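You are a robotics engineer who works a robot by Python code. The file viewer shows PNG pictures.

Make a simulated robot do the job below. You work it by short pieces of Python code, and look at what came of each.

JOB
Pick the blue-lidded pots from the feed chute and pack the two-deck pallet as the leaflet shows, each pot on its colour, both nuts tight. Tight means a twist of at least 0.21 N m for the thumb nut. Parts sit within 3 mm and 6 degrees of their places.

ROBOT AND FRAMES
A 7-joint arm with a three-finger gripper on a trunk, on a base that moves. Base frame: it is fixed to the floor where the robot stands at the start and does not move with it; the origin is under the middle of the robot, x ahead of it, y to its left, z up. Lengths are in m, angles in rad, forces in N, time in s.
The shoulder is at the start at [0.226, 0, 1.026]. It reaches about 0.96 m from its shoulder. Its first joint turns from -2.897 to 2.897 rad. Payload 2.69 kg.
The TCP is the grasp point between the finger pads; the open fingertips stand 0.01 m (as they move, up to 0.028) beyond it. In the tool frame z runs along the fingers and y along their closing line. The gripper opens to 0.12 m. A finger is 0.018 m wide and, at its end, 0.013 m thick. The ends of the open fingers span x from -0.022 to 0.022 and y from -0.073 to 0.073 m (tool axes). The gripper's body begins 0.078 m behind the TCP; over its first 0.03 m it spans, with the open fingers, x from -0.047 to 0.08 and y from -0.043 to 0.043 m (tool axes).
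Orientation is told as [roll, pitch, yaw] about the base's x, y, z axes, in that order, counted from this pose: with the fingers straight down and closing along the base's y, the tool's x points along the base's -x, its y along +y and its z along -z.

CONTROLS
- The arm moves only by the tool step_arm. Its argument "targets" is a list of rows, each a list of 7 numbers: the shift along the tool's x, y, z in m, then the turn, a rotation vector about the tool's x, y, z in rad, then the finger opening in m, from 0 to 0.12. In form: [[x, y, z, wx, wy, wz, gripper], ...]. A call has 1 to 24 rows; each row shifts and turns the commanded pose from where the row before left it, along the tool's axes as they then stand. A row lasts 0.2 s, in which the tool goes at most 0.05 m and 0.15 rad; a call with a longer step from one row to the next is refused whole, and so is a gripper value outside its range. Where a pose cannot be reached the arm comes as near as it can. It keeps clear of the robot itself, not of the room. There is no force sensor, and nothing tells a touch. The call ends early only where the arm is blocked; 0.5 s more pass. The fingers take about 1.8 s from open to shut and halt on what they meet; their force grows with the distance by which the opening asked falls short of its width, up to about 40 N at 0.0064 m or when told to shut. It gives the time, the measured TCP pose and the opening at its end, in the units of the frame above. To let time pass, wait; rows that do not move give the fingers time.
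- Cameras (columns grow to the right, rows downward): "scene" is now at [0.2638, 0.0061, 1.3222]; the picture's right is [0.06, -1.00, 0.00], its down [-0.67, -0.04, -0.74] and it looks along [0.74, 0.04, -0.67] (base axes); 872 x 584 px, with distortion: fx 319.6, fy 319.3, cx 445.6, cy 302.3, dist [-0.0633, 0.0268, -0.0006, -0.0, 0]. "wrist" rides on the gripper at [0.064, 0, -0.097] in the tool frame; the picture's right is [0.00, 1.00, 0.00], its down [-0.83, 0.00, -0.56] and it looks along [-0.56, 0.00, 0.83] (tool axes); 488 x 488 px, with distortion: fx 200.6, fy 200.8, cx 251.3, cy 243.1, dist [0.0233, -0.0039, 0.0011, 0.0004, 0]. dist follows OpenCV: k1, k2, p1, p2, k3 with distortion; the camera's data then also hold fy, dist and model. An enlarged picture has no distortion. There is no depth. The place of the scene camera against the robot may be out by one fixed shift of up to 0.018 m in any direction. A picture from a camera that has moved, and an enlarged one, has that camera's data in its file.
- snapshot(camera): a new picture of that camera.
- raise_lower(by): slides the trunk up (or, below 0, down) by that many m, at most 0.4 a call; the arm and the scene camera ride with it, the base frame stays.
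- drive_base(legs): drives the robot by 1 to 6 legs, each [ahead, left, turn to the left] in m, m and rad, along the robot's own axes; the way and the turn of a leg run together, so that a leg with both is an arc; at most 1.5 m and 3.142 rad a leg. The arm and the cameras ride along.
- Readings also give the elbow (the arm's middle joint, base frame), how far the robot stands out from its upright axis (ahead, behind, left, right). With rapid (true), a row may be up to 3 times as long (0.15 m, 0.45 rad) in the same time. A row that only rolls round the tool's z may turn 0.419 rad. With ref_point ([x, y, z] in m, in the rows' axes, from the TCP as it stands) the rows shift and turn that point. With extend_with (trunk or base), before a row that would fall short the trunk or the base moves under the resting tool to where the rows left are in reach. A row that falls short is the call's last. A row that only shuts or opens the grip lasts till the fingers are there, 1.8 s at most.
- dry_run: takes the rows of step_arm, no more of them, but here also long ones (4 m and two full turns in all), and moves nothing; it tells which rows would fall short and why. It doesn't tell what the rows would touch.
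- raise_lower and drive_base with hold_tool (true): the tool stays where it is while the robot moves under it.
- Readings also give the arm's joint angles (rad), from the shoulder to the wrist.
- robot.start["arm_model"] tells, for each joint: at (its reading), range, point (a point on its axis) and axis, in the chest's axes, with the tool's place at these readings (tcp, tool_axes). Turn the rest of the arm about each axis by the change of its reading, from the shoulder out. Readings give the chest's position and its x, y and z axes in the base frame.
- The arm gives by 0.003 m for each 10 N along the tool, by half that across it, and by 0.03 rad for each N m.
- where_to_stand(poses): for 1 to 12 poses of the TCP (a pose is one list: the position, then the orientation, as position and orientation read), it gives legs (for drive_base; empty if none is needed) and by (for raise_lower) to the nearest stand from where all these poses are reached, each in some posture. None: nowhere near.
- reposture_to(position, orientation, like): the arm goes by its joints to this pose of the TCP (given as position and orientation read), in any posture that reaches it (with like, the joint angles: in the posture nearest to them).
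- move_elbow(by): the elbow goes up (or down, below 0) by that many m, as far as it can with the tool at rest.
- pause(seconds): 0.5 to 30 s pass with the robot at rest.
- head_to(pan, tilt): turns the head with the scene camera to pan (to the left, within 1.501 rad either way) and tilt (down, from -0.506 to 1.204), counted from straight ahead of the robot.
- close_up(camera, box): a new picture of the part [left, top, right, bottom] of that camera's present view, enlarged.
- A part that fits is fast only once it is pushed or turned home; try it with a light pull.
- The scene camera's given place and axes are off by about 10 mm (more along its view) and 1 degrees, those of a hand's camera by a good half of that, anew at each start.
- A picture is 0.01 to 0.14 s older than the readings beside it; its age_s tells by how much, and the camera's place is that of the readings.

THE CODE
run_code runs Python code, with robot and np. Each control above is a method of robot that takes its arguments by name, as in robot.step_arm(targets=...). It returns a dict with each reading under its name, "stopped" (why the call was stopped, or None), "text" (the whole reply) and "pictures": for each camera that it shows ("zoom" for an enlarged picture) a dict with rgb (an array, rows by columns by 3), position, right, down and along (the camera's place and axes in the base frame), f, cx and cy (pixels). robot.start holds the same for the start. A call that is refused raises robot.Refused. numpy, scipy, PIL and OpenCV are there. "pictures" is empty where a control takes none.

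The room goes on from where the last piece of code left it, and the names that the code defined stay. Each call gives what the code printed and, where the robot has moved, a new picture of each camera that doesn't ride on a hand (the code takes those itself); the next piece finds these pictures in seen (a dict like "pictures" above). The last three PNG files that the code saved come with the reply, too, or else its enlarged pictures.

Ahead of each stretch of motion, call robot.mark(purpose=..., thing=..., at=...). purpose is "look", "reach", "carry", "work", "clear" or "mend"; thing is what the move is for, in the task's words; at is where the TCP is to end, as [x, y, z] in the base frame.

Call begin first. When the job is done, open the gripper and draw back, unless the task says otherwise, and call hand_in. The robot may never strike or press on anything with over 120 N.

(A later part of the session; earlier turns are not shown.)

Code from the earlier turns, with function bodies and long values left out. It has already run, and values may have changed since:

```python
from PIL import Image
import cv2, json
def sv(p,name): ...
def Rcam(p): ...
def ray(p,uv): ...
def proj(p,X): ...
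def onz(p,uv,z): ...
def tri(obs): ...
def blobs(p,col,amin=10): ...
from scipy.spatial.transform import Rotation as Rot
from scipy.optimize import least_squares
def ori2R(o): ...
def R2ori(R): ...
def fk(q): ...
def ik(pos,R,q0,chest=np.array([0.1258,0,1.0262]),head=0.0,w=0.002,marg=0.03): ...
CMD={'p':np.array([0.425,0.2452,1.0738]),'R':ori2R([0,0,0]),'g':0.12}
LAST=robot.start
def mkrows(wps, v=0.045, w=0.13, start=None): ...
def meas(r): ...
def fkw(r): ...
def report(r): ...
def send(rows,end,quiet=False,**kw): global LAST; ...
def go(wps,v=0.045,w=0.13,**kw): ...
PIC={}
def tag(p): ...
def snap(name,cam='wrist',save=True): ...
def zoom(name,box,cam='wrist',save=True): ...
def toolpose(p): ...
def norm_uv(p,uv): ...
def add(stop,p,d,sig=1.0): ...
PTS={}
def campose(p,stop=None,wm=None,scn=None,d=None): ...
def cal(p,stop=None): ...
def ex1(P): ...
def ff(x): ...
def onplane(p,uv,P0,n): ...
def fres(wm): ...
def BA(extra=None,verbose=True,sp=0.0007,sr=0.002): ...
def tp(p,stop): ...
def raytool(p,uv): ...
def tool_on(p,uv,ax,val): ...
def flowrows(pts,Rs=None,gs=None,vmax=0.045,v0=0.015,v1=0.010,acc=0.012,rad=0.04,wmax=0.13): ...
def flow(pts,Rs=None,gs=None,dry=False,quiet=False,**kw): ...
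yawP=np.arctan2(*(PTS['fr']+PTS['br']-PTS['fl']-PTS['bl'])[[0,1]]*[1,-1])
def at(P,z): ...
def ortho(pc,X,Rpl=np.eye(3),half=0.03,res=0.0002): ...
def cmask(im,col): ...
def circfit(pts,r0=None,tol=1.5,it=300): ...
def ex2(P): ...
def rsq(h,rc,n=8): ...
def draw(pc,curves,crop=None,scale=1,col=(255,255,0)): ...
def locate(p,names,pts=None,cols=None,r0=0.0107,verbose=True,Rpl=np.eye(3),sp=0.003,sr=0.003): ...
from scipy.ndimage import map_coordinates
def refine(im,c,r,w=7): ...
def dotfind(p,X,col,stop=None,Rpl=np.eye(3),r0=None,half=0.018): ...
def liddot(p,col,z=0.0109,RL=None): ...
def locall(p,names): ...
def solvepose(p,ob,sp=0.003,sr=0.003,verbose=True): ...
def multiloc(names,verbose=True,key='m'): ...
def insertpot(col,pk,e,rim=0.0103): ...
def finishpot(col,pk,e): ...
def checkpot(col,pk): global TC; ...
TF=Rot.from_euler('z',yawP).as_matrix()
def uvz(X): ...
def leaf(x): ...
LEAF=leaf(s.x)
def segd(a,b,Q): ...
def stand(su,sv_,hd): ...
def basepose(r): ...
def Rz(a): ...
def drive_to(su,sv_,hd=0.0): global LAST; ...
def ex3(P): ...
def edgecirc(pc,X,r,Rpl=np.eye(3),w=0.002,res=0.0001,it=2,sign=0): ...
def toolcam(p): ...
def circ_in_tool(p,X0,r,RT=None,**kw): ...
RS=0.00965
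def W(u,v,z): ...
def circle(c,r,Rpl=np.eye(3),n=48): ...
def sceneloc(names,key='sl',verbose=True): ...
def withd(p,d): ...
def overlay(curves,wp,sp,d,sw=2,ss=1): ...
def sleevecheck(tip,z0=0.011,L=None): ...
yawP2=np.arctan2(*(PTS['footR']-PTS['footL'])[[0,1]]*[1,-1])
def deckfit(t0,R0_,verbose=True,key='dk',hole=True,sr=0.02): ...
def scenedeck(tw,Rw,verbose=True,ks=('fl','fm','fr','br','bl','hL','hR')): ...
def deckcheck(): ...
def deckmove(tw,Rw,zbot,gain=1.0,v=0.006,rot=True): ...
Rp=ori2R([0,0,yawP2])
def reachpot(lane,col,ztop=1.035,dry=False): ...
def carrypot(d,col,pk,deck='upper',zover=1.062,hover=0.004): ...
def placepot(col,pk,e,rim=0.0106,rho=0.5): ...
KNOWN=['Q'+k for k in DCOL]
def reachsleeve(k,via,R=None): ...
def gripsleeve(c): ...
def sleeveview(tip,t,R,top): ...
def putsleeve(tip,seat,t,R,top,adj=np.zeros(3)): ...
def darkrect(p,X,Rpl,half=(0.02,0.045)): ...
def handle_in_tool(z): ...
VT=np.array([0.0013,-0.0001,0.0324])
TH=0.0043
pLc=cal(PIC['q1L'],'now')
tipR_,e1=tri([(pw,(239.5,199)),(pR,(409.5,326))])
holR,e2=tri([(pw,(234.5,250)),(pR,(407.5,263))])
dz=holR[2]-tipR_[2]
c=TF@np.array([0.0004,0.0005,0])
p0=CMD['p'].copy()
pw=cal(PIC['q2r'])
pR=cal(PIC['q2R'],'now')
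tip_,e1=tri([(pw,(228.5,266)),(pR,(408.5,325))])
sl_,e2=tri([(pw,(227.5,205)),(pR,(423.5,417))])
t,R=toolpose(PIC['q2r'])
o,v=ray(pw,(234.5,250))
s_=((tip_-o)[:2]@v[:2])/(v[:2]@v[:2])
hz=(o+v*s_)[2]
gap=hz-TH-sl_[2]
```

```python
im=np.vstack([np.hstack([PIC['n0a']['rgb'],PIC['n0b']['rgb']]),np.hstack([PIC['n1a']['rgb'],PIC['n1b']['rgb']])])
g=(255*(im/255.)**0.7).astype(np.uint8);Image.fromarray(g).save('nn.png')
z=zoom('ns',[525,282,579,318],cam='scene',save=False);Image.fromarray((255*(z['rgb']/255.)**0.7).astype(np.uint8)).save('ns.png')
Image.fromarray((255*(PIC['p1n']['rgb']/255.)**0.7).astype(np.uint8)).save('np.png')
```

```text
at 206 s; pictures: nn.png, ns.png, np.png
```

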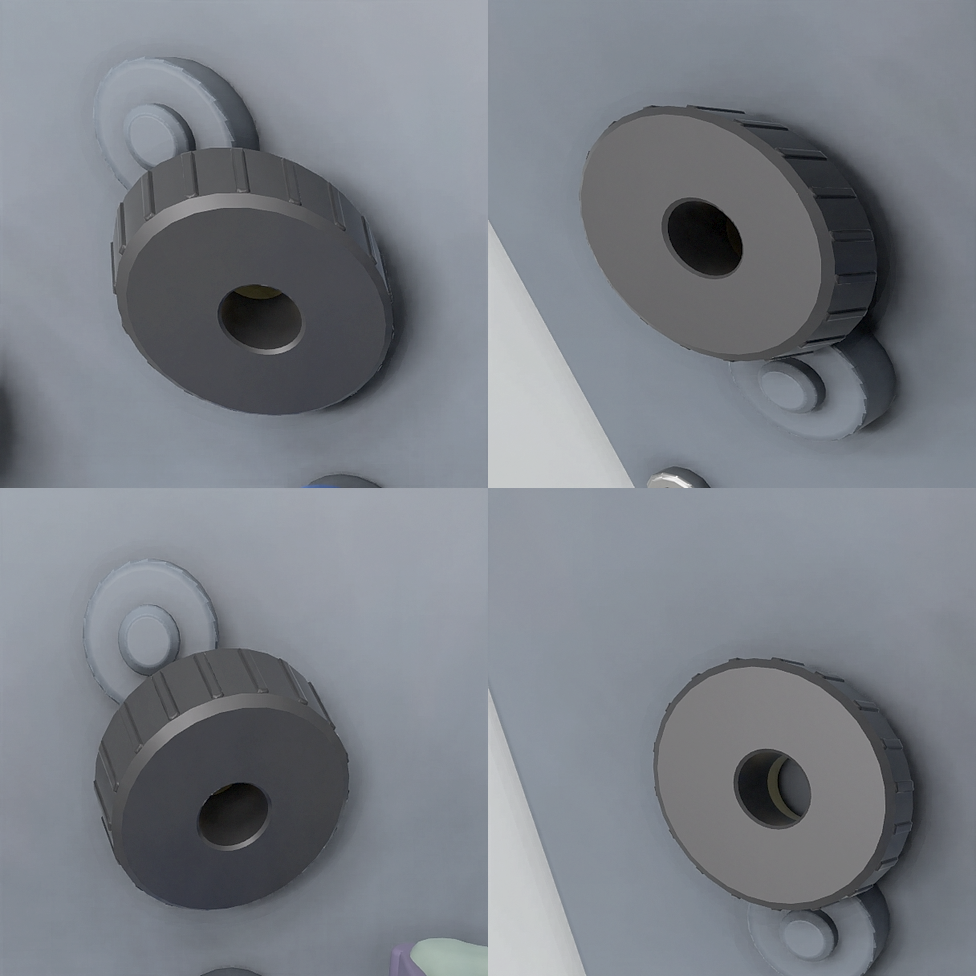

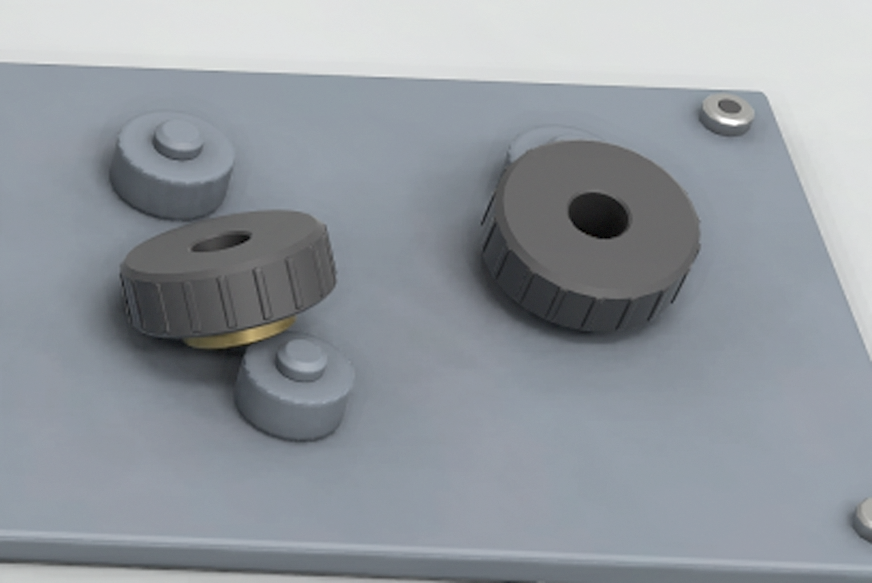

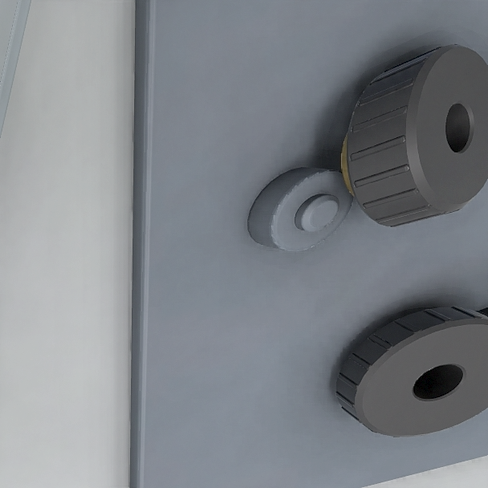

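```python
def frame(n):
    n=n/np.linalg.norm(n);a=np.cross([0,1.,0],n);a/=np.linalg.norm(a);return np.c_[a,np.cross(n,a),n]
def edgepts(pc,C,w,smooth=1.0,thr=1.2):
    if 'gray' not in pc or pc.get('sm')!=smooth:
        pc['gray']=cv2.GaussianBlur((255*(pc['rgb']/255.)**0.7).astype(np.float32),(0,0),smooth);pc['sm']=smooth
    uv=proj(pc,C);tn=np.roll(uv,-1,0)-np.roll(uv,1,0);tn/=np.linalg.norm(tn,axis=1)[:,None];nr=np.c_[tn[:,1],-tn[:,0]]
    s=np.arange(-w,w+.01,0.25);xs=uv[:,:1]+nr[:,:1]*s;ys=uv[:,1:]+nr[:,1:]*s
    S=np.stack([map_coordinates(pc['gray'][...,j],[ys,xs],order=1,mode='nearest') for j in range(3)],-1);G=np.linalg.norm(np.gradient(S,0.25,axis=1),axis=2)
    H,Wd=pc['gray'].shape[:2];out=[]
    for i in range(len(uv)):
        if not(3<uv[i,0]<Wd-4 and 3<uv[i,1]<H-4): continue
        g=G[i];js=[j for j in range(1,len(g)-1) if g[j]>g[j-1] and g[j]>=g[j+1] and g[j]>thr]
        if js: j=max(js,key=lambda j:g[j]**0.5*np.exp(-(s[j]/w)**2*1.5));out.append((i,xs[i,j],ys[i,j],*nr[i]))
    return np.array(out)
def fitnut(views,c,n,rad,ws=(10,6,4,3,2.5),freer=True,sv_=0.001,verbose=True,n_=72):
    """rad: list of (radius, depth below the top face)"""
    offs=np.zeros((len(views),3));rad=np.array(rad,float)
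    for w in ws:
        F=frame(n);E=[[edgepts(pc,circle(c+offs[v]-n*d,r,F,n_),w) for r,d in rad] for v,pc in enumerate(views)]
        def unpack(x):
            nn=n+F[:,0]*x[3]+F[:,1]*x[4];nn/=np.linalg.norm(nn);Rr=Rot.from_rotvec(np.cross(n,nn)).as_matrix()@F
            return c+x[:3],nn,Rr,rad[:,0]+x[5:5+len(rad)],offs+x[5+len(rad):].reshape(-1,3)
        def f(x):
            cc,nn,Rr,rr,oo=unpack(x);res=[oo.ravel()/sv_*3,x[5:5+len(rad)]/(0.002 if freer else 1e-6)]
            for v,pc in enumerate(views):
                for k in range(len(rad)):
                    e=E[v][k]
                    if len(e)==0: continue
                    uv=proj(pc,circle(cc+oo[v]-nn*rad[k,1],rr[k],Rr,n_)[e[:,0].astype(int)]);res.append(((uv-e[:,1:3])*e[:,3:5]).sum(1))
            return np.concatenate(res)
        s=least_squares(f,np.zeros(5+len(rad)+3*len(views)),x_scale=np.r_[[1e-3]*3,[0.05]*2,[1e-3]*(len(rad)+3*len(views))],loss='cauchy',f_scale=max(0.7,w/4),max_nfev=30)
        c,n,_,rad[:,0],offs=unpack(s.x)
    if verbose: print('centre',c,'n',n,'tilt',np.degrees(np.arccos(abs(n[2]))).round(1),'rad',rad[:,0]*1e3,'offs',(offs*1e3).round(1).tolist(),'med',np.median(np.abs(s.fun)).round(2))
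    return c,n,rad,offs
def nvec(tl,az): return TF@np.array([np.sin(tl)*np.cos(az),np.sin(tl)*np.sin(az),np.cos(tl)])
V1=[cal(PIC['n0a']),cal(PIC['n1a']),cal(PIC['ns'],'now'),cal(PIC['p1n'])];V2=[cal(PIC['n0b']),cal(PIC['n1b']),cal(PIC['ns'],'now'),cal(PIC['p1n'])]
def initoffs(V,uvs,c):
    out=[]
    for pc,uv in zip(V,uvs):
        o,v=ray(pc,uv);X=o+v*((c-o)@v);q=dict(pc);q['position']=pc['position']-(X-c);out.append(q);print((X-c)*1e3)
    return out
V1=initoffs(V1,[(262,319),(233.5,328),(221,242),(460,127)],PTS['n1']);V2=initoffs(V2,[(214,238),(284.5,300.5),(600,214),(439,382)],PTS['n2'])
N1=fitnut(V1,PTS['n1'].copy(),nvec(np.radians(22),np.radians(25)),[(0.0137,0),(0.0046,0)])
N2=fitnut(V2,PTS['n2'].copy(),nvec(np.radians(22),np.radians(205)),[(0.0137,0),(0.0046,0)])
def shownut(V,N,extra=()):
    c,n,rad,offs=N;F=frame(n);ims=[]
    for pc,o in zip(V,offs):
        q=dict(pc);q['rgb']=(255*(pc['rgb']/255.)**0.7).astype(np.uint8)
        im=draw(q,[circle(c+o-n*d,r,F) for r,d in list(rad)+list(extra)]);uv=proj(pc,c)[0].astype(int);H,Wd=im.shape[:2]
        x0=int(np.clip(uv[0]-200,0,Wd-400));y0=int(np.clip(uv[1]-200,0,H-400));ims.append(im[y0:y0+400,x0:x0+400])
    return np.hstack(ims)
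ex=[(0.015,0.001),(0.015,0.0105),(0.0085,0.014)]
Image.fromarray(np.vstack([shownut(V1,N1,ex),shownut(V2,N2,ex)])).save('o.png')
for N in (N1,N2): nn=TF.T@N[1];print(np.degrees(np.arctan2(nn[1],nn[0])))
```

```text
[-0.4667  0.2223 -0.2179]
[ 0.7941 -0.2344  0.135 ]
[0.1    0.3844 0.1031]
[-0.7574  0.2425 -0.7729]
[-0.477   0.0425 -0.261 ]
[ 0.5856 -0.1007  0.2478]
[0.2957 0.1085 0.3639]
[-0.5898  0.2552 -0.8066]
centre [ 1.1116 -0.3869  0.8707] n [0.3232 0.363  0.8739] tilt 29.1 rad [14.5772  4.2476] offs [[-0.0, -0.1, 0.1], [0.1, -0.2, -0.1], [0.1, 0.2, 0.0], [-0.2, 0.1, -0.0]] med 0.58
centre [ 1.1387 -0.4399  0.8687] n [-0.213  -0.0181  0.9769] tilt 12.3 rad [13.9322  4.3199] offs [[-0.2, 0.1, 0.1], [-0.0, -0.1, -0.3], [0.1, 0.4, 0.1], [0.1, -0.1, -0.1]] med 0.35
32.51921385149607
169.0685159983342
at 206 s; pictures: o.png
```

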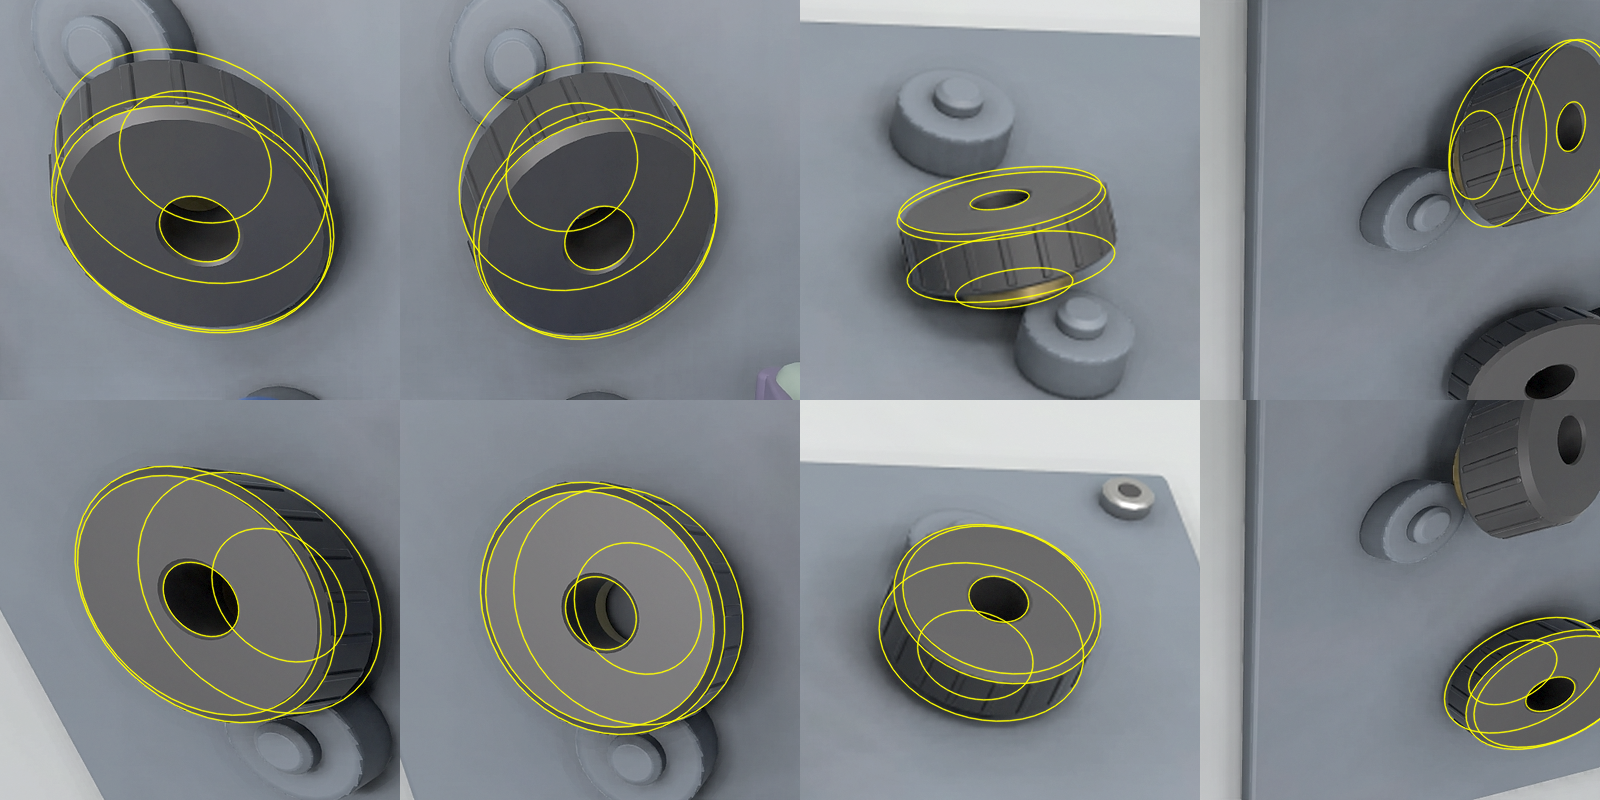

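```python
NM=[(0.01393,0),(0.0150,0.0011),(0.0043,0.0003)]
N2=fitnut(V2,N2[0],N2[1],NM,ws=(3,2.5,2),freer=True)
NM=[tuple(a) for a in N2[2]]
N1=fitnut(V1,N1[0]+N1[1]*0.0004-np.array([-0.0003,-0.0003,0]),nvec(np.radians(27),np.radians(33)),NM,ws=(5,4,3,2.5,2),freer=False)
ex=[(0.015,0.0102),(0.0085,0.0148)]
Image.fromarray(np.vstack([shownut(V1,N1,ex),shownut(V2,N2,ex)])).save('o.png')
for N in (N1,N2): nn=TF.T@N[1];print(np.degrees(np.arctan2(nn[1],nn[0])))
# pegs and tray
pa=cal(PIC['n1a']);pb=cal(PIC['n0a']);pn=cal(PIC['ns'],'now')
pg1=tri([(pa,(151,151)),(pb,(153,142)),(pn,(302,355))]);print('peg1 pin top',pg1,(pg1[0]-N1[0])@TF)
pa=cal(PIC['n1b']);pb=cal(PIC['n0b']);pg2=tri([(pa,(316,451)),(pb,(298,391))]);print('peg2 pin top',pg2,(pg2[0]-N2[0])@TF)
pc=cal(PIC['g2st'],'SA');print('tray corner',tri([(pc,(832,436)),(cal(PIC['g2t'],'g2'),(34,32))]))
pa=cal(PIC['n1a']);
for z in [0.861,0.862]: print(z,np.linalg.norm(onz(pa,(84,140),z)-onz(pa,(218,140),z)))
```

```text
centre [ 1.1387 -0.44    0.8688] n [-0.21   -0.0371  0.977 ] tilt 12.3 rad [13.9422 14.9447  4.3439] offs [[-0.0, -0.2, -0.1], [-0.1, 0.0, -0.1], [0.1, 0.5, 0.2], [0.1, -0.0, 0.1]] med 0.25
centre [ 1.1121 -0.3866  0.8708] n [0.3302 0.3883 0.8603] tilt 30.6 rad [13.9422 14.9449  4.3439] offs [[0.0, -0.0, 0.1], [0.0, 0.1, -0.2], [-0.0, 0.1, -0.0], [-1.1, -0.1, 0.7]] med 0.47
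33.824226295528156
174.21819271366684
peg1 pin top (array([ 1.0979, -0.4014,  0.8645]), [0.0003838908540228757, 0.00039143395754821385, 0.00022970447831218536]) [-0.0177 -0.0104 -0.0063]
peg2 pin top (array([ 1.1608, -0.4368,  0.8625]), [0.0005339614375211504, 0.0005339614375207575]) [ 0.0221 -0.0029 -0.0063]
tray corner (array([ 1.0923, -0.4941,  0.8554]), [0.0002752562510125393, 0.00027525625101258185])
0.861 0.01575204501615673
0.862 0.015646761716064293
at 206 s; pictures: o.png
```

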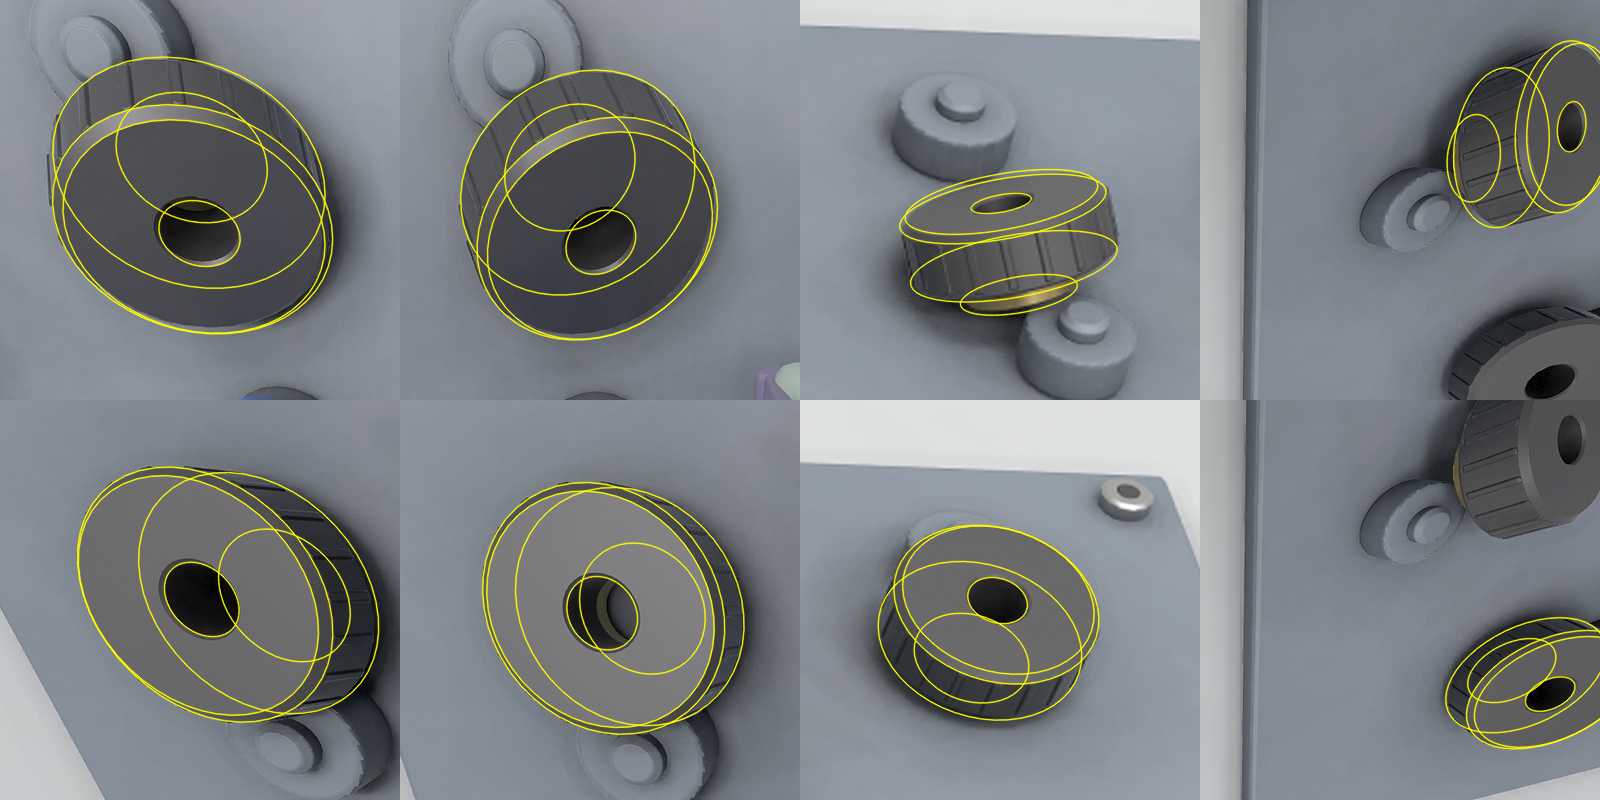

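```python
def toolfor(n,az):
    y=TF@np.array([-np.sin(az),np.cos(az),0]);z=-n/np.linalg.norm(n);y=y-z*(y@z);y/=np.linalg.norm(y);return np.c_[np.cross(y,z),y,z]
RN1=toolfor(N1[1],np.radians(33.8));RN2=toolfor(N2[1],np.radians(-5.8))
print(R2ori(RN1),R2ori(RN2))
qn=np.array(LAST['joint angles'])
for su,sv_,hd in [(0.39,-0.48,0),(0.45,-0.62,0.1),(0.45,-0.68,0.15),(0.46,-0.72,0.2)]:
    b,h,ch=stand(su,sv_,hd);print(su,sv_,b@TF)
    for nm,X,R in [('n1',N1[0]+N1[1]*0.0215,RN1),('n1 hover',N1[0]+N1[1]*0.06,RN1),('n2',N2[0]+N2[1]*0.02,RN2),('rodR',at(PTS['tipR'],1.01),Rp),('rodL',at(PTS['tipL'],1.01),Rp),('rodL up',at(PTS['tipL'],1.05),Rp)]:
        q,e_,P=ik(X,R,np.array([-0.7,1.85,1.5,1.4,-1.8,-1.6,-0.8]),ch,h);print('  ',nm,round(e_,4),q.round(2),'elbow',P[3]@TF,'wrist',P[5]@TF,'leaf',round(segd(P[3],P[5],LEAF),3))
print(LAST['text'])
for a in [-0.4,0.4]:
    print(robot.dry_run(targets=[[0,0,-0.04,0,0,0,0.03]]+[[0,0,0,0,0,a,0.03]]*12)['text'])
```

```text
[-0.0002  0.5349  0.8656] [ 0.0001 -0.2149  0.1745]
0.39 -0.48 [ 0.1642 -0.48    0.    ]
   n1 0.0001 [-0.19  1.65  1.51  0.73 -2.08 -1.88 -1.24] elbow [ 0.749  -0.4465  1.0559] wrist [ 1.0736 -0.6018  1.0918] leaf 0.072
   n1 hover 0.0001 [-0.09  1.7   1.51  0.49 -2.06 -1.98 -1.13] elbow [ 0.7486 -0.4823  1.0739] wrist [ 1.0898 -0.5909  1.125 ] leaf 0.075
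   n2 0.0 [-0.28  1.8   1.6   1.41 -1.62 -1.47 -1.04] elbow [ 0.7367 -0.4172  1.1081] wrist [ 0.9216 -0.7279  1.1183] leaf 0.191
   rodR 0.0 [-1.35  1.84  1.03  2.2  -2.13 -1.81 -1.01] elbow [ 0.4954 -0.1535  1.1409] wrist [ 0.7064 -0.428   1.2454] leaf 0.348
   rodL 0.0 [-1.68  1.74  1.1   1.91 -1.91 -1.95 -0.34] elbow [ 0.3827 -0.1265  1.1025] wrist [ 0.7058 -0.2038  1.2454] leaf 0.375
   rodL up 0.0 [-1.67  1.82  1.06  1.84 -1.97 -1.98 -0.32] elbow [ 0.3866 -0.1336  1.1305] wrist [ 0.7058 -0.2038  1.2854] leaf 0.391
0.45 -0.62 [ 0.2253 -0.6425  0.    ]
   n1 0.0 [-0.55  1.7   1.57  1.24 -2.19 -1.81 -1.25] elbow [ 0.7553 -0.4314  1.0716] wrist [ 1.0737 -0.6018  1.0918] leaf 0.067
   n1 hover 0.0 [-0.51  1.73  1.54  1.12 -2.2  -1.89 -1.21] elbow [ 0.7614 -0.4453  1.0843] wrist [ 1.0899 -0.5909  1.125 ] leaf 0.064
   n2 0.0 [-0.62  1.82  1.52  1.84 -1.64 -1.44 -1.04] elbow [ 0.7359 -0.4176  1.1166] wrist [ 0.9217 -0.7279  1.1183] leaf 0.193
   rodR 0.0 [-1.62  1.69  0.95  2.2  -2.06 -1.98 -0.63] elbow [ 0.4249 -0.2645  1.088 ] wrist [ 0.7064 -0.428   1.2454] leaf 0.348
   rodL 0.0 [-1.77  1.76  1.18  1.67 -1.82 -1.94  0.11] elbow [ 0.3786 -0.2752  1.109 ] wrist [ 0.7058 -0.2038  1.2454] leaf 0.375
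   rodL up 0.0 [-1.75  1.83  1.14  1.6  -1.87 -1.98  0.13] elbow [ 0.3866 -0.2805  1.1337] wrist [ 0.7058 -0.2038  1.2854] leaf 0.391
0.45 -0.68 [ 0.2267 -0.7137  0.    ]
   n1 0.0 [-0.58  1.7   1.57  1.21 -2.17 -1.86 -1.15] elbow [ 0.7387 -0.4668  1.0714] wrist [ 1.0737 -0.6019  1.0918] leaf 0.08
   n1 hover 0.0 [-0.54  1.73  1.54  1.08 -2.17 -1.94 -1.11] elbow [ 0.7474 -0.4823  1.0838] wrist [ 1.0899 -0.5909  1.125 ] leaf 0.076
   n2 0.0 [-0.71  1.81  1.5   1.88 -1.64 -1.43 -0.93] elbow [ 0.7049 -0.4384  1.1127] wrist [ 0.9217 -0.7279  1.1183] leaf 0.208
   rodR 0.0 [-1.66  1.7   1.01  2.09 -1.99 -1.98 -0.41] elbow [ 0.3955 -0.3281  1.09  ] wrist [ 0.7064 -0.428   1.2454] leaf 0.348
   rodL 0.0 [-1.69  1.82  1.27  1.46 -1.8  -1.89  0.3 ] elbow [ 0.3919 -0.3368  1.1246] wrist [ 0.7058 -0.2038  1.2454] leaf 0.375
   rodL up 0.0 [-1.65  1.86  1.22  1.38 -1.81 -1.96  0.32] elbow [ 0.4033 -0.3403  1.1416] wrist [ 0.7058 -0.2038  1.2854] leaf 0.391
0.46 -0.72 [ 0.2387 -0.7649  0.    ]
   n1 0.0 [-0.61  1.7   1.57  1.23 -2.17 -1.88 -1.1 ] elbow [ 0.7316 -0.4857  1.0729] wrist [ 1.0737 -0.6019  1.0918] leaf 0.086
   n1 hover 0.0 [-0.56  1.73  1.54  1.1  -2.16 -1.96 -1.06] elbow [ 0.7419 -0.5011  1.0852] wrist [ 1.0899 -0.5909  1.125 ] leaf 0.081
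   n2 0.0 [-0.77  1.8   1.49  1.92 -1.65 -1.43 -0.87] elbow [ 0.688  -0.452   1.1102] wrist [ 0.9217 -0.7279  1.1183] leaf 0.216
   rodR 0.0 [-1.67  1.7   1.04  2.03 -1.95 -1.98 -0.27] elbow [ 0.384  -0.3724  1.0912] wrist [ 0.7064 -0.428   1.2454] leaf 0.348
   rodL 0.0 [-1.62  1.84  1.32  1.32 -1.78 -1.87  0.43] elbow [ 0.4097 -0.3777  1.1318] wrist [ 0.7058 -0.2039  1.2454] leaf 0.375
   rodL up 0.0 [-1.58  1.89  1.29  1.24 -1.8  -1.93  0.45] elbow [ 0.4218 -0.3822  1.1498] wrist [ 0.7058 -0.2039  1.2854] leaf 0.391
clock: 206.5
position: [0.7664, -0.1121, 1.0047]
orientation: [0.003, -0.001, -1.293]
opening: 0.0297
joint angles: [-1.627, 1.868, 1.112, 2.108, -2.07, -1.784, 0.958]
elbow: [0.4258, -0.0278, 1.1471]
joints allow a turn about the tool's z of: [2.094, -0.349]
trunk travel left (down, up): [-0.603, 0.011]
robot x, y, heading: [0.2907, -0.4206, 0.271]
stands out: [0.593, 0.306, 0.416, 0.306]
chest position: [0.4098, -0.3851, 1.025]
chest axes: [[0.9633, 0.2683, 0.0003], [-0.2683, 0.9633, 0.0001], [-0.0002, -0.0002, 1.0]]
head pan, tilt: [0.056, 0.737]
would fall short: row 12, 13 (row 12: the arm would meet the robot's body; short by 0.0 m and 0.384 rad; another posture of the arm reaches the last pose; with extend_with the robot looks for a place from which the rows are in reach)
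would fall short: row 7, 8, 9, 10, 11, 12, 13 (row 7: joint 6, 7 at its end (1 is at the shoulder); short by 0.0 m and 0.262 rad; another posture of the arm reaches the last pose; with extend_with the robot looks for a place from which the rows are in reach)
at 206 s; pictures: scene
```

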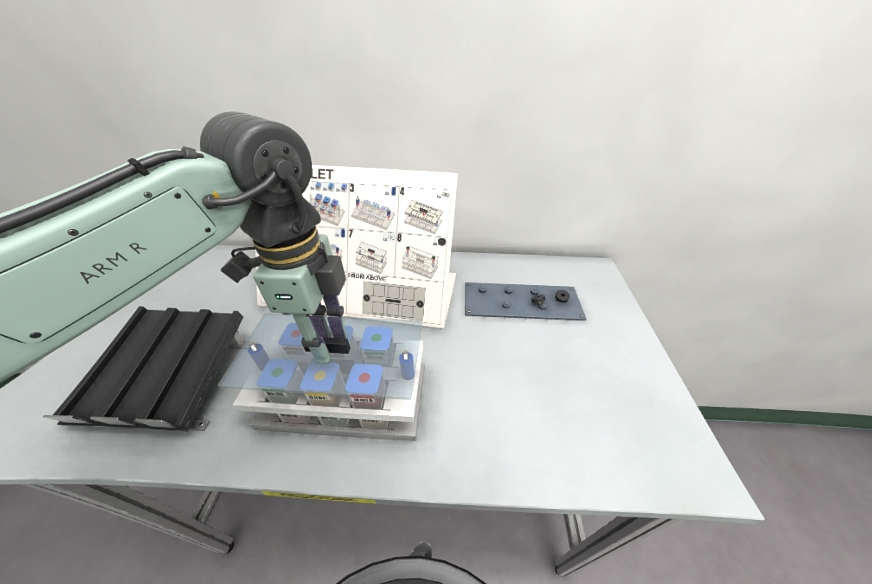

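```python
c2,n2=N2[0],N2[1]
robot.mark(purpose='reach',thing='right thumb nut on the parts tray',at=(c2+n2*0.0195).tolist())
off=np.array([0.0015,0.0018,0.0008])
pts=[at(CMD['p'],1.045),W(0.84,-0.60,1.035),c2+n2*0.09-off,c2+n2*0.036-off];Rs=[None,ori2R([0,-0.05,yawP-0.6]),RN2,None];gs=[None,0.04,None,None];kw=dict(rad=[0.02,0.08,0.035],v0=0.012,v1=0.008,wmax=0.145)
flow(pts,Rs,gs,dry=True,**kw);flow(pts,Rs,gs,**kw)
def nutintool(c0,n0=np.array([0,0,-1.]),box=None,ws=(14,8,5,3,2),name='nt'):
    uv=proj(toolcam(PIC['m']),c0)[0]
    p=zoom(name,[uv[0]-45,uv[1]-45,uv[0]+45,uv[1]+45],save=False);tc=toolcam(p)
    f=edgecirc(tc,np.array(c0,float),0.0044,frame(np.array(n0,float)),w=0.0035)
    c=f[0] if f is not None and np.linalg.norm(f[0]-c0)<0.005 else np.array(c0,float)
    N=fitnut([tc],c,np.array(n0,float),NM,ws=ws,freer=False,sv_=1e-5,verbose=False)
    print(' nut in tool mm',(N[0]*1e3).round(2),'tilt x,y deg',np.degrees(N[1][:2]).round(1))
    q=dict(tc);q['rgb']=(255*(p['rgb']/255.)**0.7).astype(np.uint8);F=frame(N[1])
    Image.fromarray(draw(q,[circle(N[0]-N[1]*d,r,F) for r,d in list(NM)+[(0.015,0.0102)]],scale=1.5)).save(name+'.png')
    return N[0],N[1]
t,R=toolpose(snap('r1'));print(R.T@(c2-t))
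cn,nn=nutintool(R.T@(c2-t),R.T@n2)
```

```text
16 every row is in reach
t 210.2 stop None pos [ 1.1288 -0.4418  0.9022] ori [-0.001, -0.215, 0.174] open 0.0397 
  meas-cmd mm [-0.8  1.4 -0.9] mrad [-1.  -0.3 -0.7] fk-cmd [-1.   2.6 -1.1] [ 0.2 -0.6 -2. ] 
  q [-0.3, 1.843, 1.606, 1.431, -1.66, -1.464, -1.037] elbow [0.817, -0.2005, 1.1202]
[-0.0021 -0.0004  0.0344]
 nut in tool mm [-2.36 -0.16 34.55] tilt x,y deg [0.5 0. ]
at 210 s; pictures: scene, r1.png, nt.png
```

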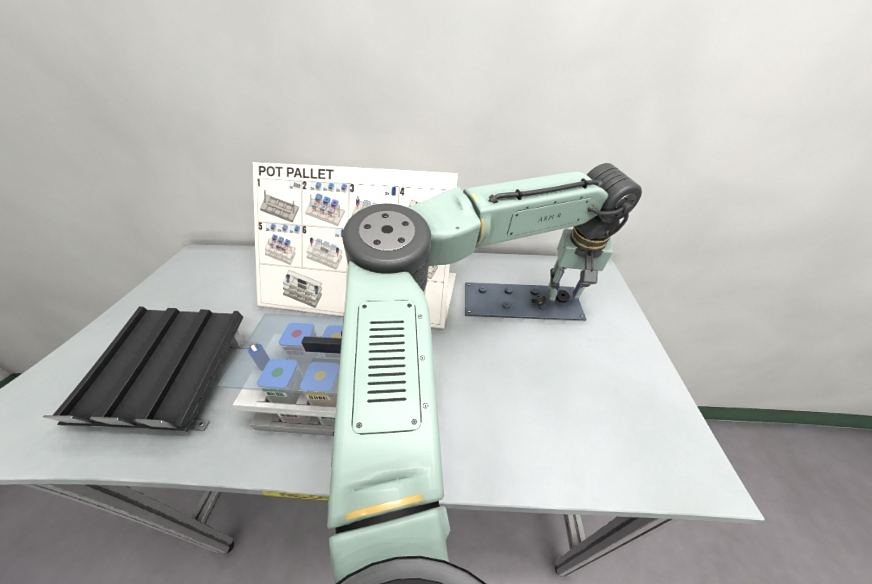

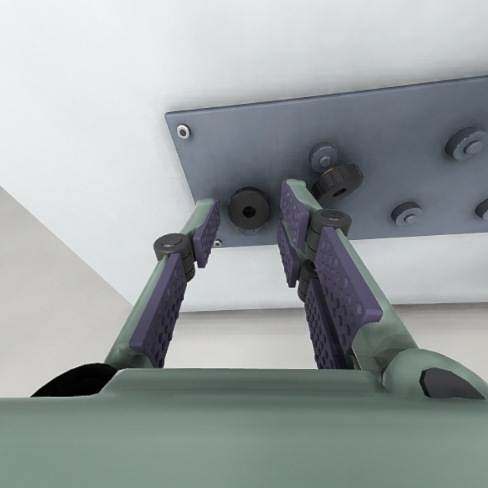

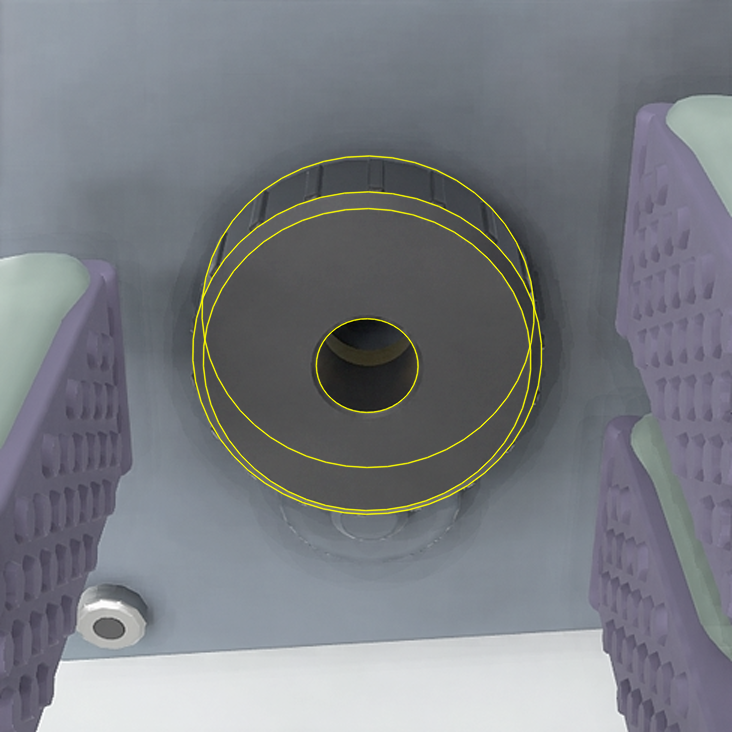

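```python
p1=CMD['p']+CMD['R']@np.array([cn[0]+0.0002,cn[1]-0.0001,cn[2]-0.0195])
go([(CMD['p']+CMD['R']@np.array([cn[0]+0.0002,cn[1],0.006]),None,None,0.007),(p1,None,None,0.005)])
cn,nn=nutintool(np.array([0,0,0.0195]))
zoom('r2s',[535,275,595,315],cam='scene')
```

```text
t 211.1 stop None pos [ 1.135  -0.4439  0.8894] ori [0.001, -0.215, 0.174] open 0.0397 
  meas-cmd mm [ 0.1 -1.4  0.5] mrad [ 0.9  0.  -0.3] fk-cmd [-0.2  0.8  0.1] [-1.1 -2.4 -2. ] 
  q [-0.288, 1.82, 1.618, 1.415, -1.639, -1.45, -1.033] elbow [0.8218, -0.2031, 1.1124]
 nut in tool mm [-0.09  1.52 20.48] tilt x,y deg [ 0.5 -0. ]
at 211 s; pictures: scene, nt.png, r2s.png
```

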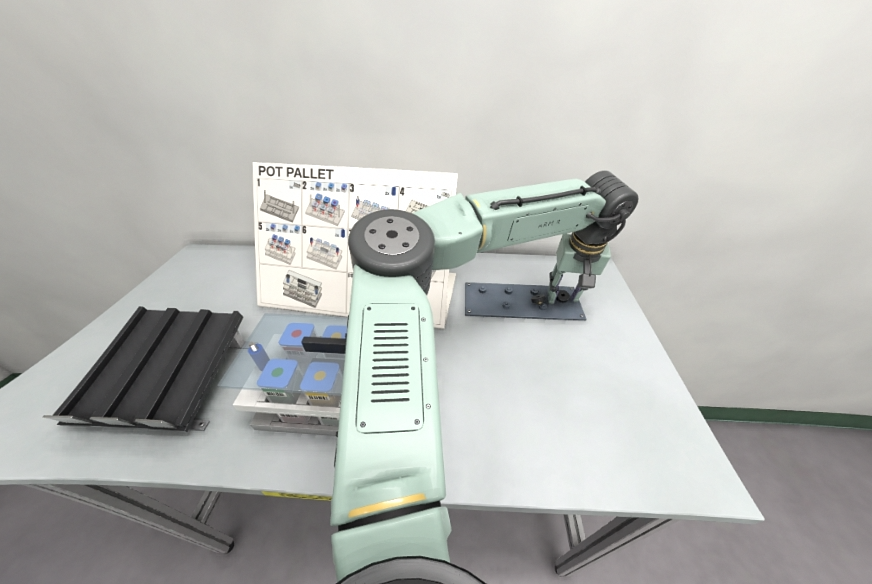

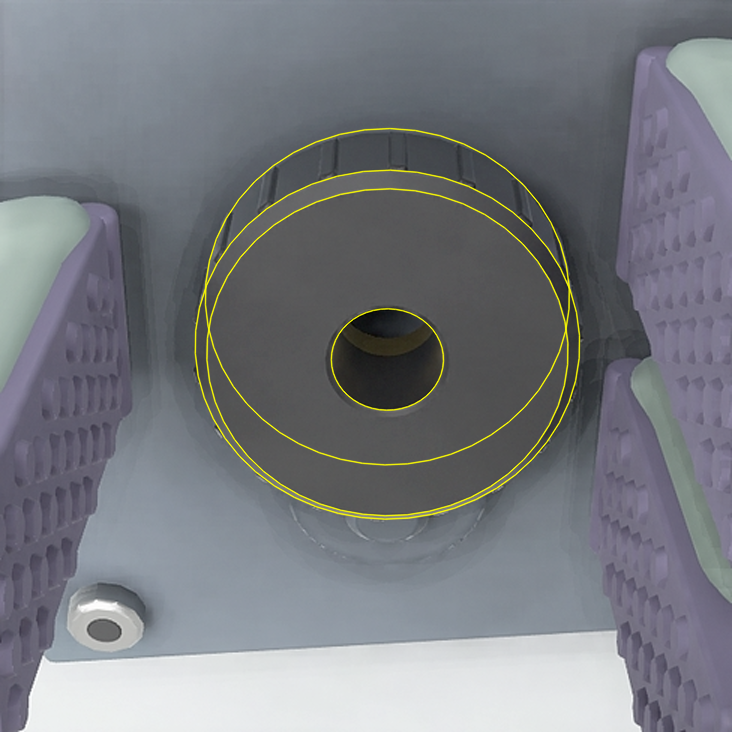

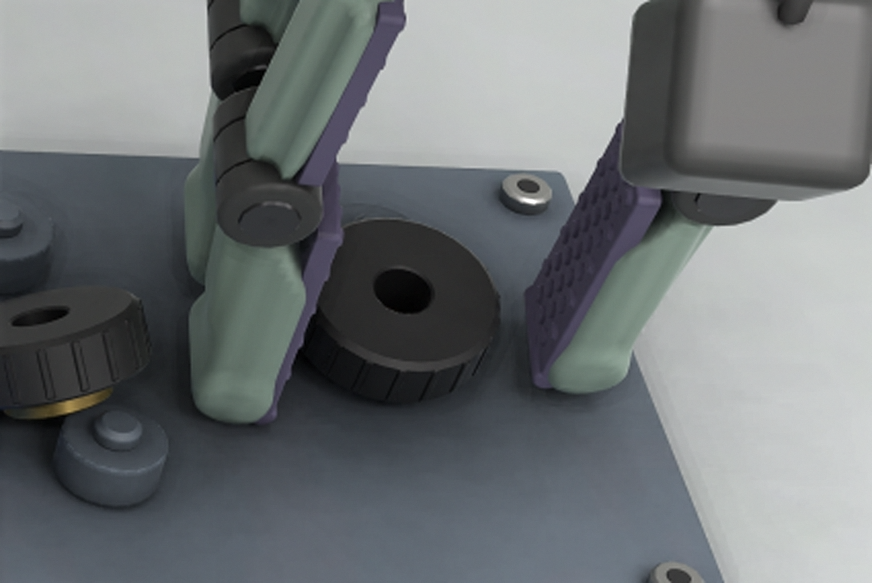

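```python
go([(CMD['p']+CMD['R']@np.array([0,0.0011,0.0012]),None,0.035),(None,None,0.0255)])
cn,nn=nutintool(np.array([0,0.0003,0.0195]))
Rs0=ori2R([0,0,yawP2+2.5])
HN=0.0142
tg=PTS['tipL']+[0,0,0.005]-Rs0@(cn+[0,0,HN])-np.array([-0.0008,0.0,0.0012])
p0=CMD['p'].copy()
pts=[p0+n2*0.04,W(0.86,-0.62,1.04),at(tg,1.045),tg];Rs=[None,ori2R([0,0,yawP+0.55]),Rs0,None];kw=dict(rad=[0.025,0.07,0.012],v0=0.005,v1=0.005,acc=0.009,wmax=0.148)
tr=flow(pts,Rs,dry=True,**kw);print(np.array([a[0]@TF for a in tr]))
```

```text
t 212.0 stop None pos [ 1.1354 -0.4407  0.8877] ori [0.0, -0.215, 0.178] open 0.0291 
  meas-cmd mm [ 0.5  0.7 -0. ] mrad [-0.  -0.1  3.5] fk-cmd [-0.2  1.5  0.8] [ 0.3 -1.9  4.3] 
  q [-0.29, 1.819, 1.618, 1.415, -1.637, -1.452, -1.037] elbow [0.8229, -0.201, 1.1104]
 nut in tool mm [ 0.43  0.17 19.65] tilt x,y deg [ 0.1 -0.6]
23 every row is in reach
[[ 0.9699 -0.7334  0.897 ]
 [ 0.9653 -0.732   0.9147]
 [ 0.9551 -0.7235  0.9352]
 [ 0.937  -0.7039  0.9558]
 [ 0.9147 -0.6797  0.9801]
 [ 0.8924 -0.6551  1.0044]
 [ 0.8694 -0.6238  1.0254]
 [ 0.853  -0.5945  1.0359]
 [ 0.843  -0.5726  1.0397]
 [ 0.8317 -0.5434  1.0409]
 [ 0.8201 -0.5119  1.0413]
 [ 0.8085 -0.4804  1.0417]
 [ 0.7969 -0.449   1.0421]
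 [ 0.7853 -0.4175  1.0424]
 [ 0.7737 -0.386   1.0428]
 [ 0.7621 -0.3545  1.0432]
 [ 0.7504 -0.3231  1.0436]
 [ 0.7388 -0.2916  1.0439]
 [ 0.7272 -0.2601  1.0443]
 [ 0.7158 -0.2293  1.0447]
 [ 0.7083 -0.2088  1.0436]
 [ 0.7064 -0.2037  1.0273]
 [ 0.7064 -0.2037  1.0178]]
at 212 s; pictures: scene, nt.png
```

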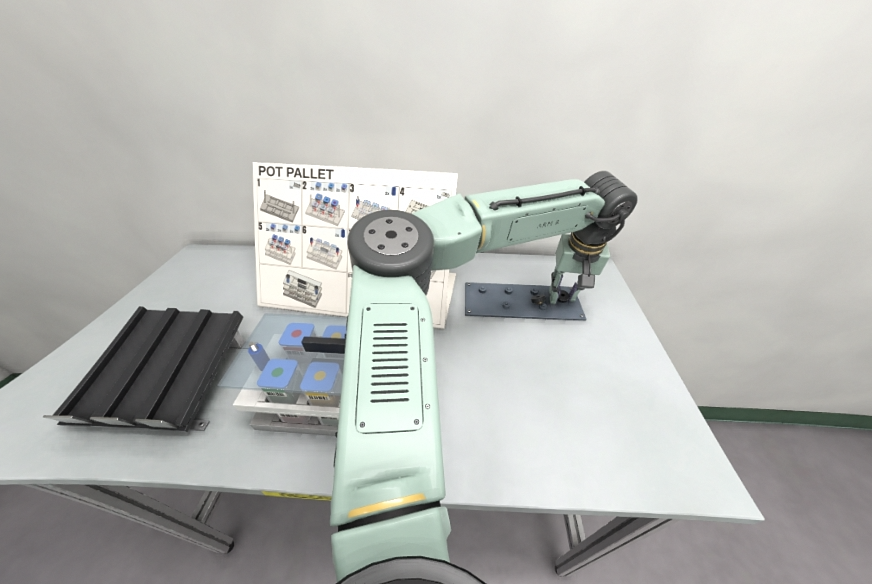

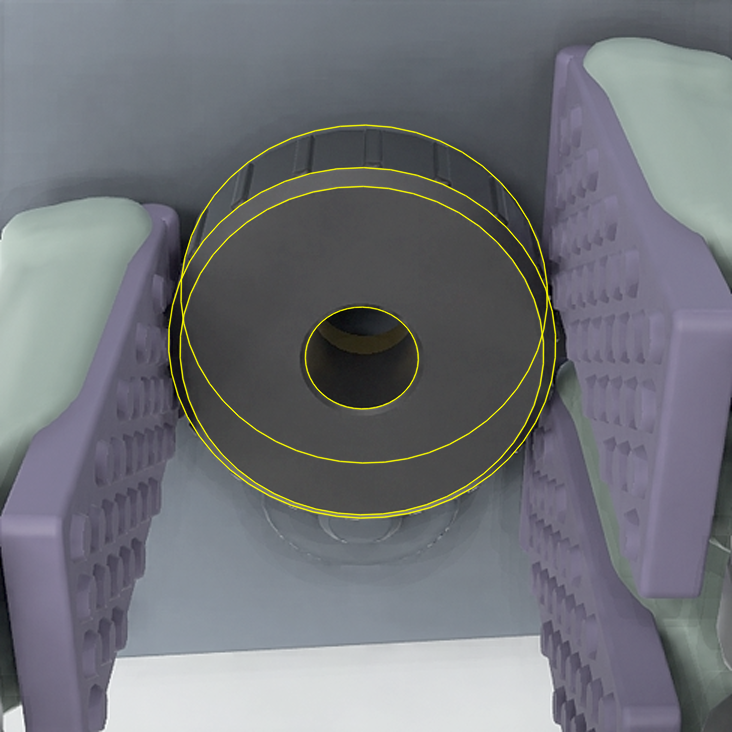

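```python
robot.mark(purpose='carry',thing='thumb nut onto the left rod',at=at(tg,1.012).tolist())
flow(pts,Rs,**kw)
cn,nn=nutintool(cn);snap('s1');zoom('s1w',[190,130,310,250],save=False);zoom('s1s',[215,310,290,375],cam='scene');print(LAST['text'].split('\n')[6])
```

```text
t 217.1 stop None pos [ 0.734  -0.003   1.0176] ori [0.0, 0.003, 2.78] open 0.0291 
  meas-cmd mm [-1.1  0.7 -0.2] mrad [-1.1 -2.8  1.4] fk-cmd [-1.8  0.4  0.3] [-0.9 -2.8  1.9] 
  q [-1.758, 1.904, 1.19, 1.89, -2.019, -1.801, -2.759] elbow [0.3861, -0.0443, 1.1546]
 nut in tool mm [ 0.56  0.2  19.53] tilt x,y deg [ 0.2 -0.4]
joints allow a turn about the tool's z of: [5.76, -0.175]
at 217 s; pictures: scene, nt.png, s1.png, s1s.png
```

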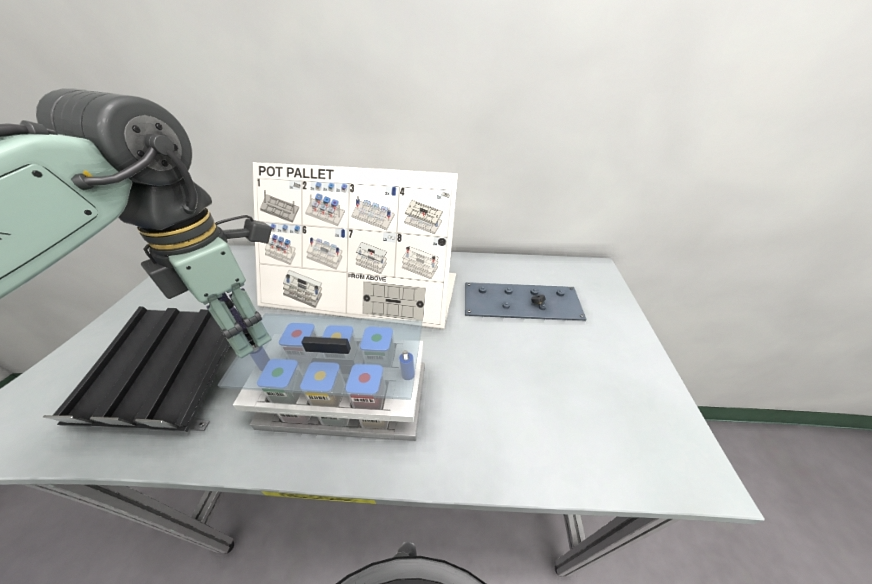

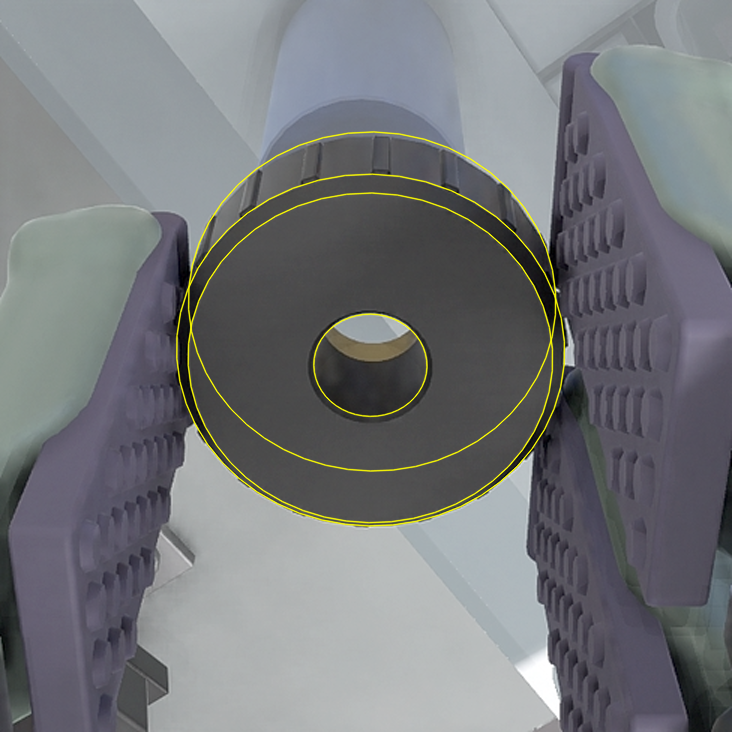

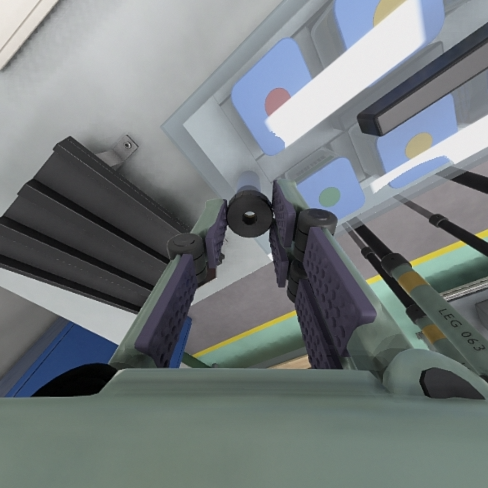

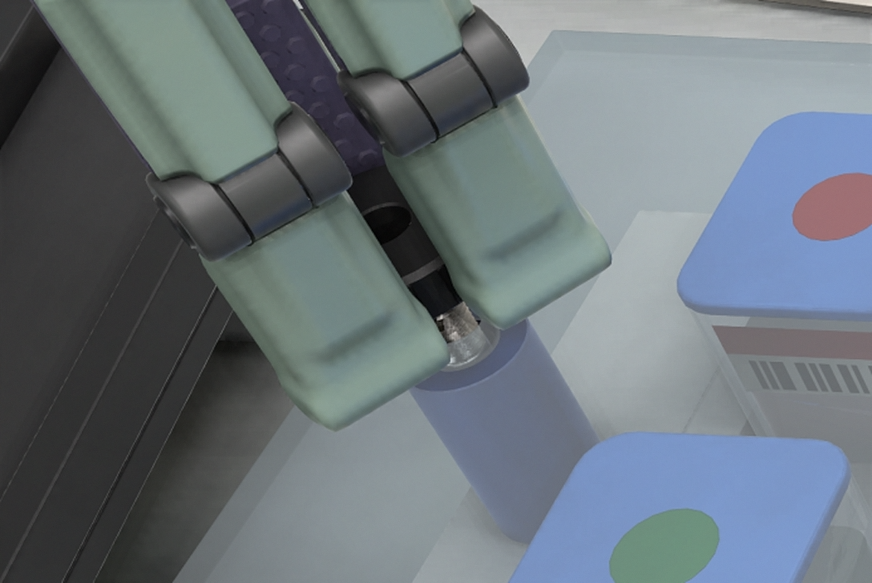

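```python
def cmask(im,col):
    hsv=cv2.cvtColor(im,cv2.COLOR_RGB2HSV).astype(int);h,s,v=hsv[...,0],hsv[...,1],hsv[...,2]
    return {'r':((h<8)|(h>165))&(s>45)&(v>60),'y':(h>17)&(h<38)&(s>45)&(v>80),'g':(h>55)&(h<90)&(s>35)&(v>50),'b':(h>98)&(h<122)&(s>70)&(v>70)}[col]
t,R=multiloc(KNOWN);dW=PIC['m']['d'].copy()
print('tip in tool',R.T@(PTS['tipL']-t)*1e3)
sceneloc(KNOWN)
def nutcurves(t,R,cn,nn):
    F=R@frame(nn);c=t+R@cn;n=R@nn
    return [circle(c-n*d,r,F) for r,d in [(0.0043,0.0003),(0.01495,0.0011),(0.015,0.0102)]]
def rodcurves(k): return [circle(at(PTS[k],0.9682),RS),circle(at(PTS[k],0.926),RS),circle(at(PTS[k],0.9725),0.004)]
overlay(nutcurves(t,R,cn,nn)+rodcurves('tipL'),PIC['s1w'],PIC['s1s'],dW,sw=1.6)
```

```text
dots ['Qfl', 'Qfm', 'Qbl'] d [-0.4 -1.5  2.3 -1.6 -0.4  2.3] res 1.2 true-cmd [-1.7 -1.3  1.9] [-2.6 -2.6  5.2]
tip in tool [ 0.6655 -1.3936 39.5318]
 scene dots ['Qfl', 'Qfm', 'Qfr', 'Qbl', 'Qbm', 'Qbr'] [-0.8 -1.8  0.2  0.2  0.   1.5] 1.7
at 217 s; pictures: o1.png, o2.png
```

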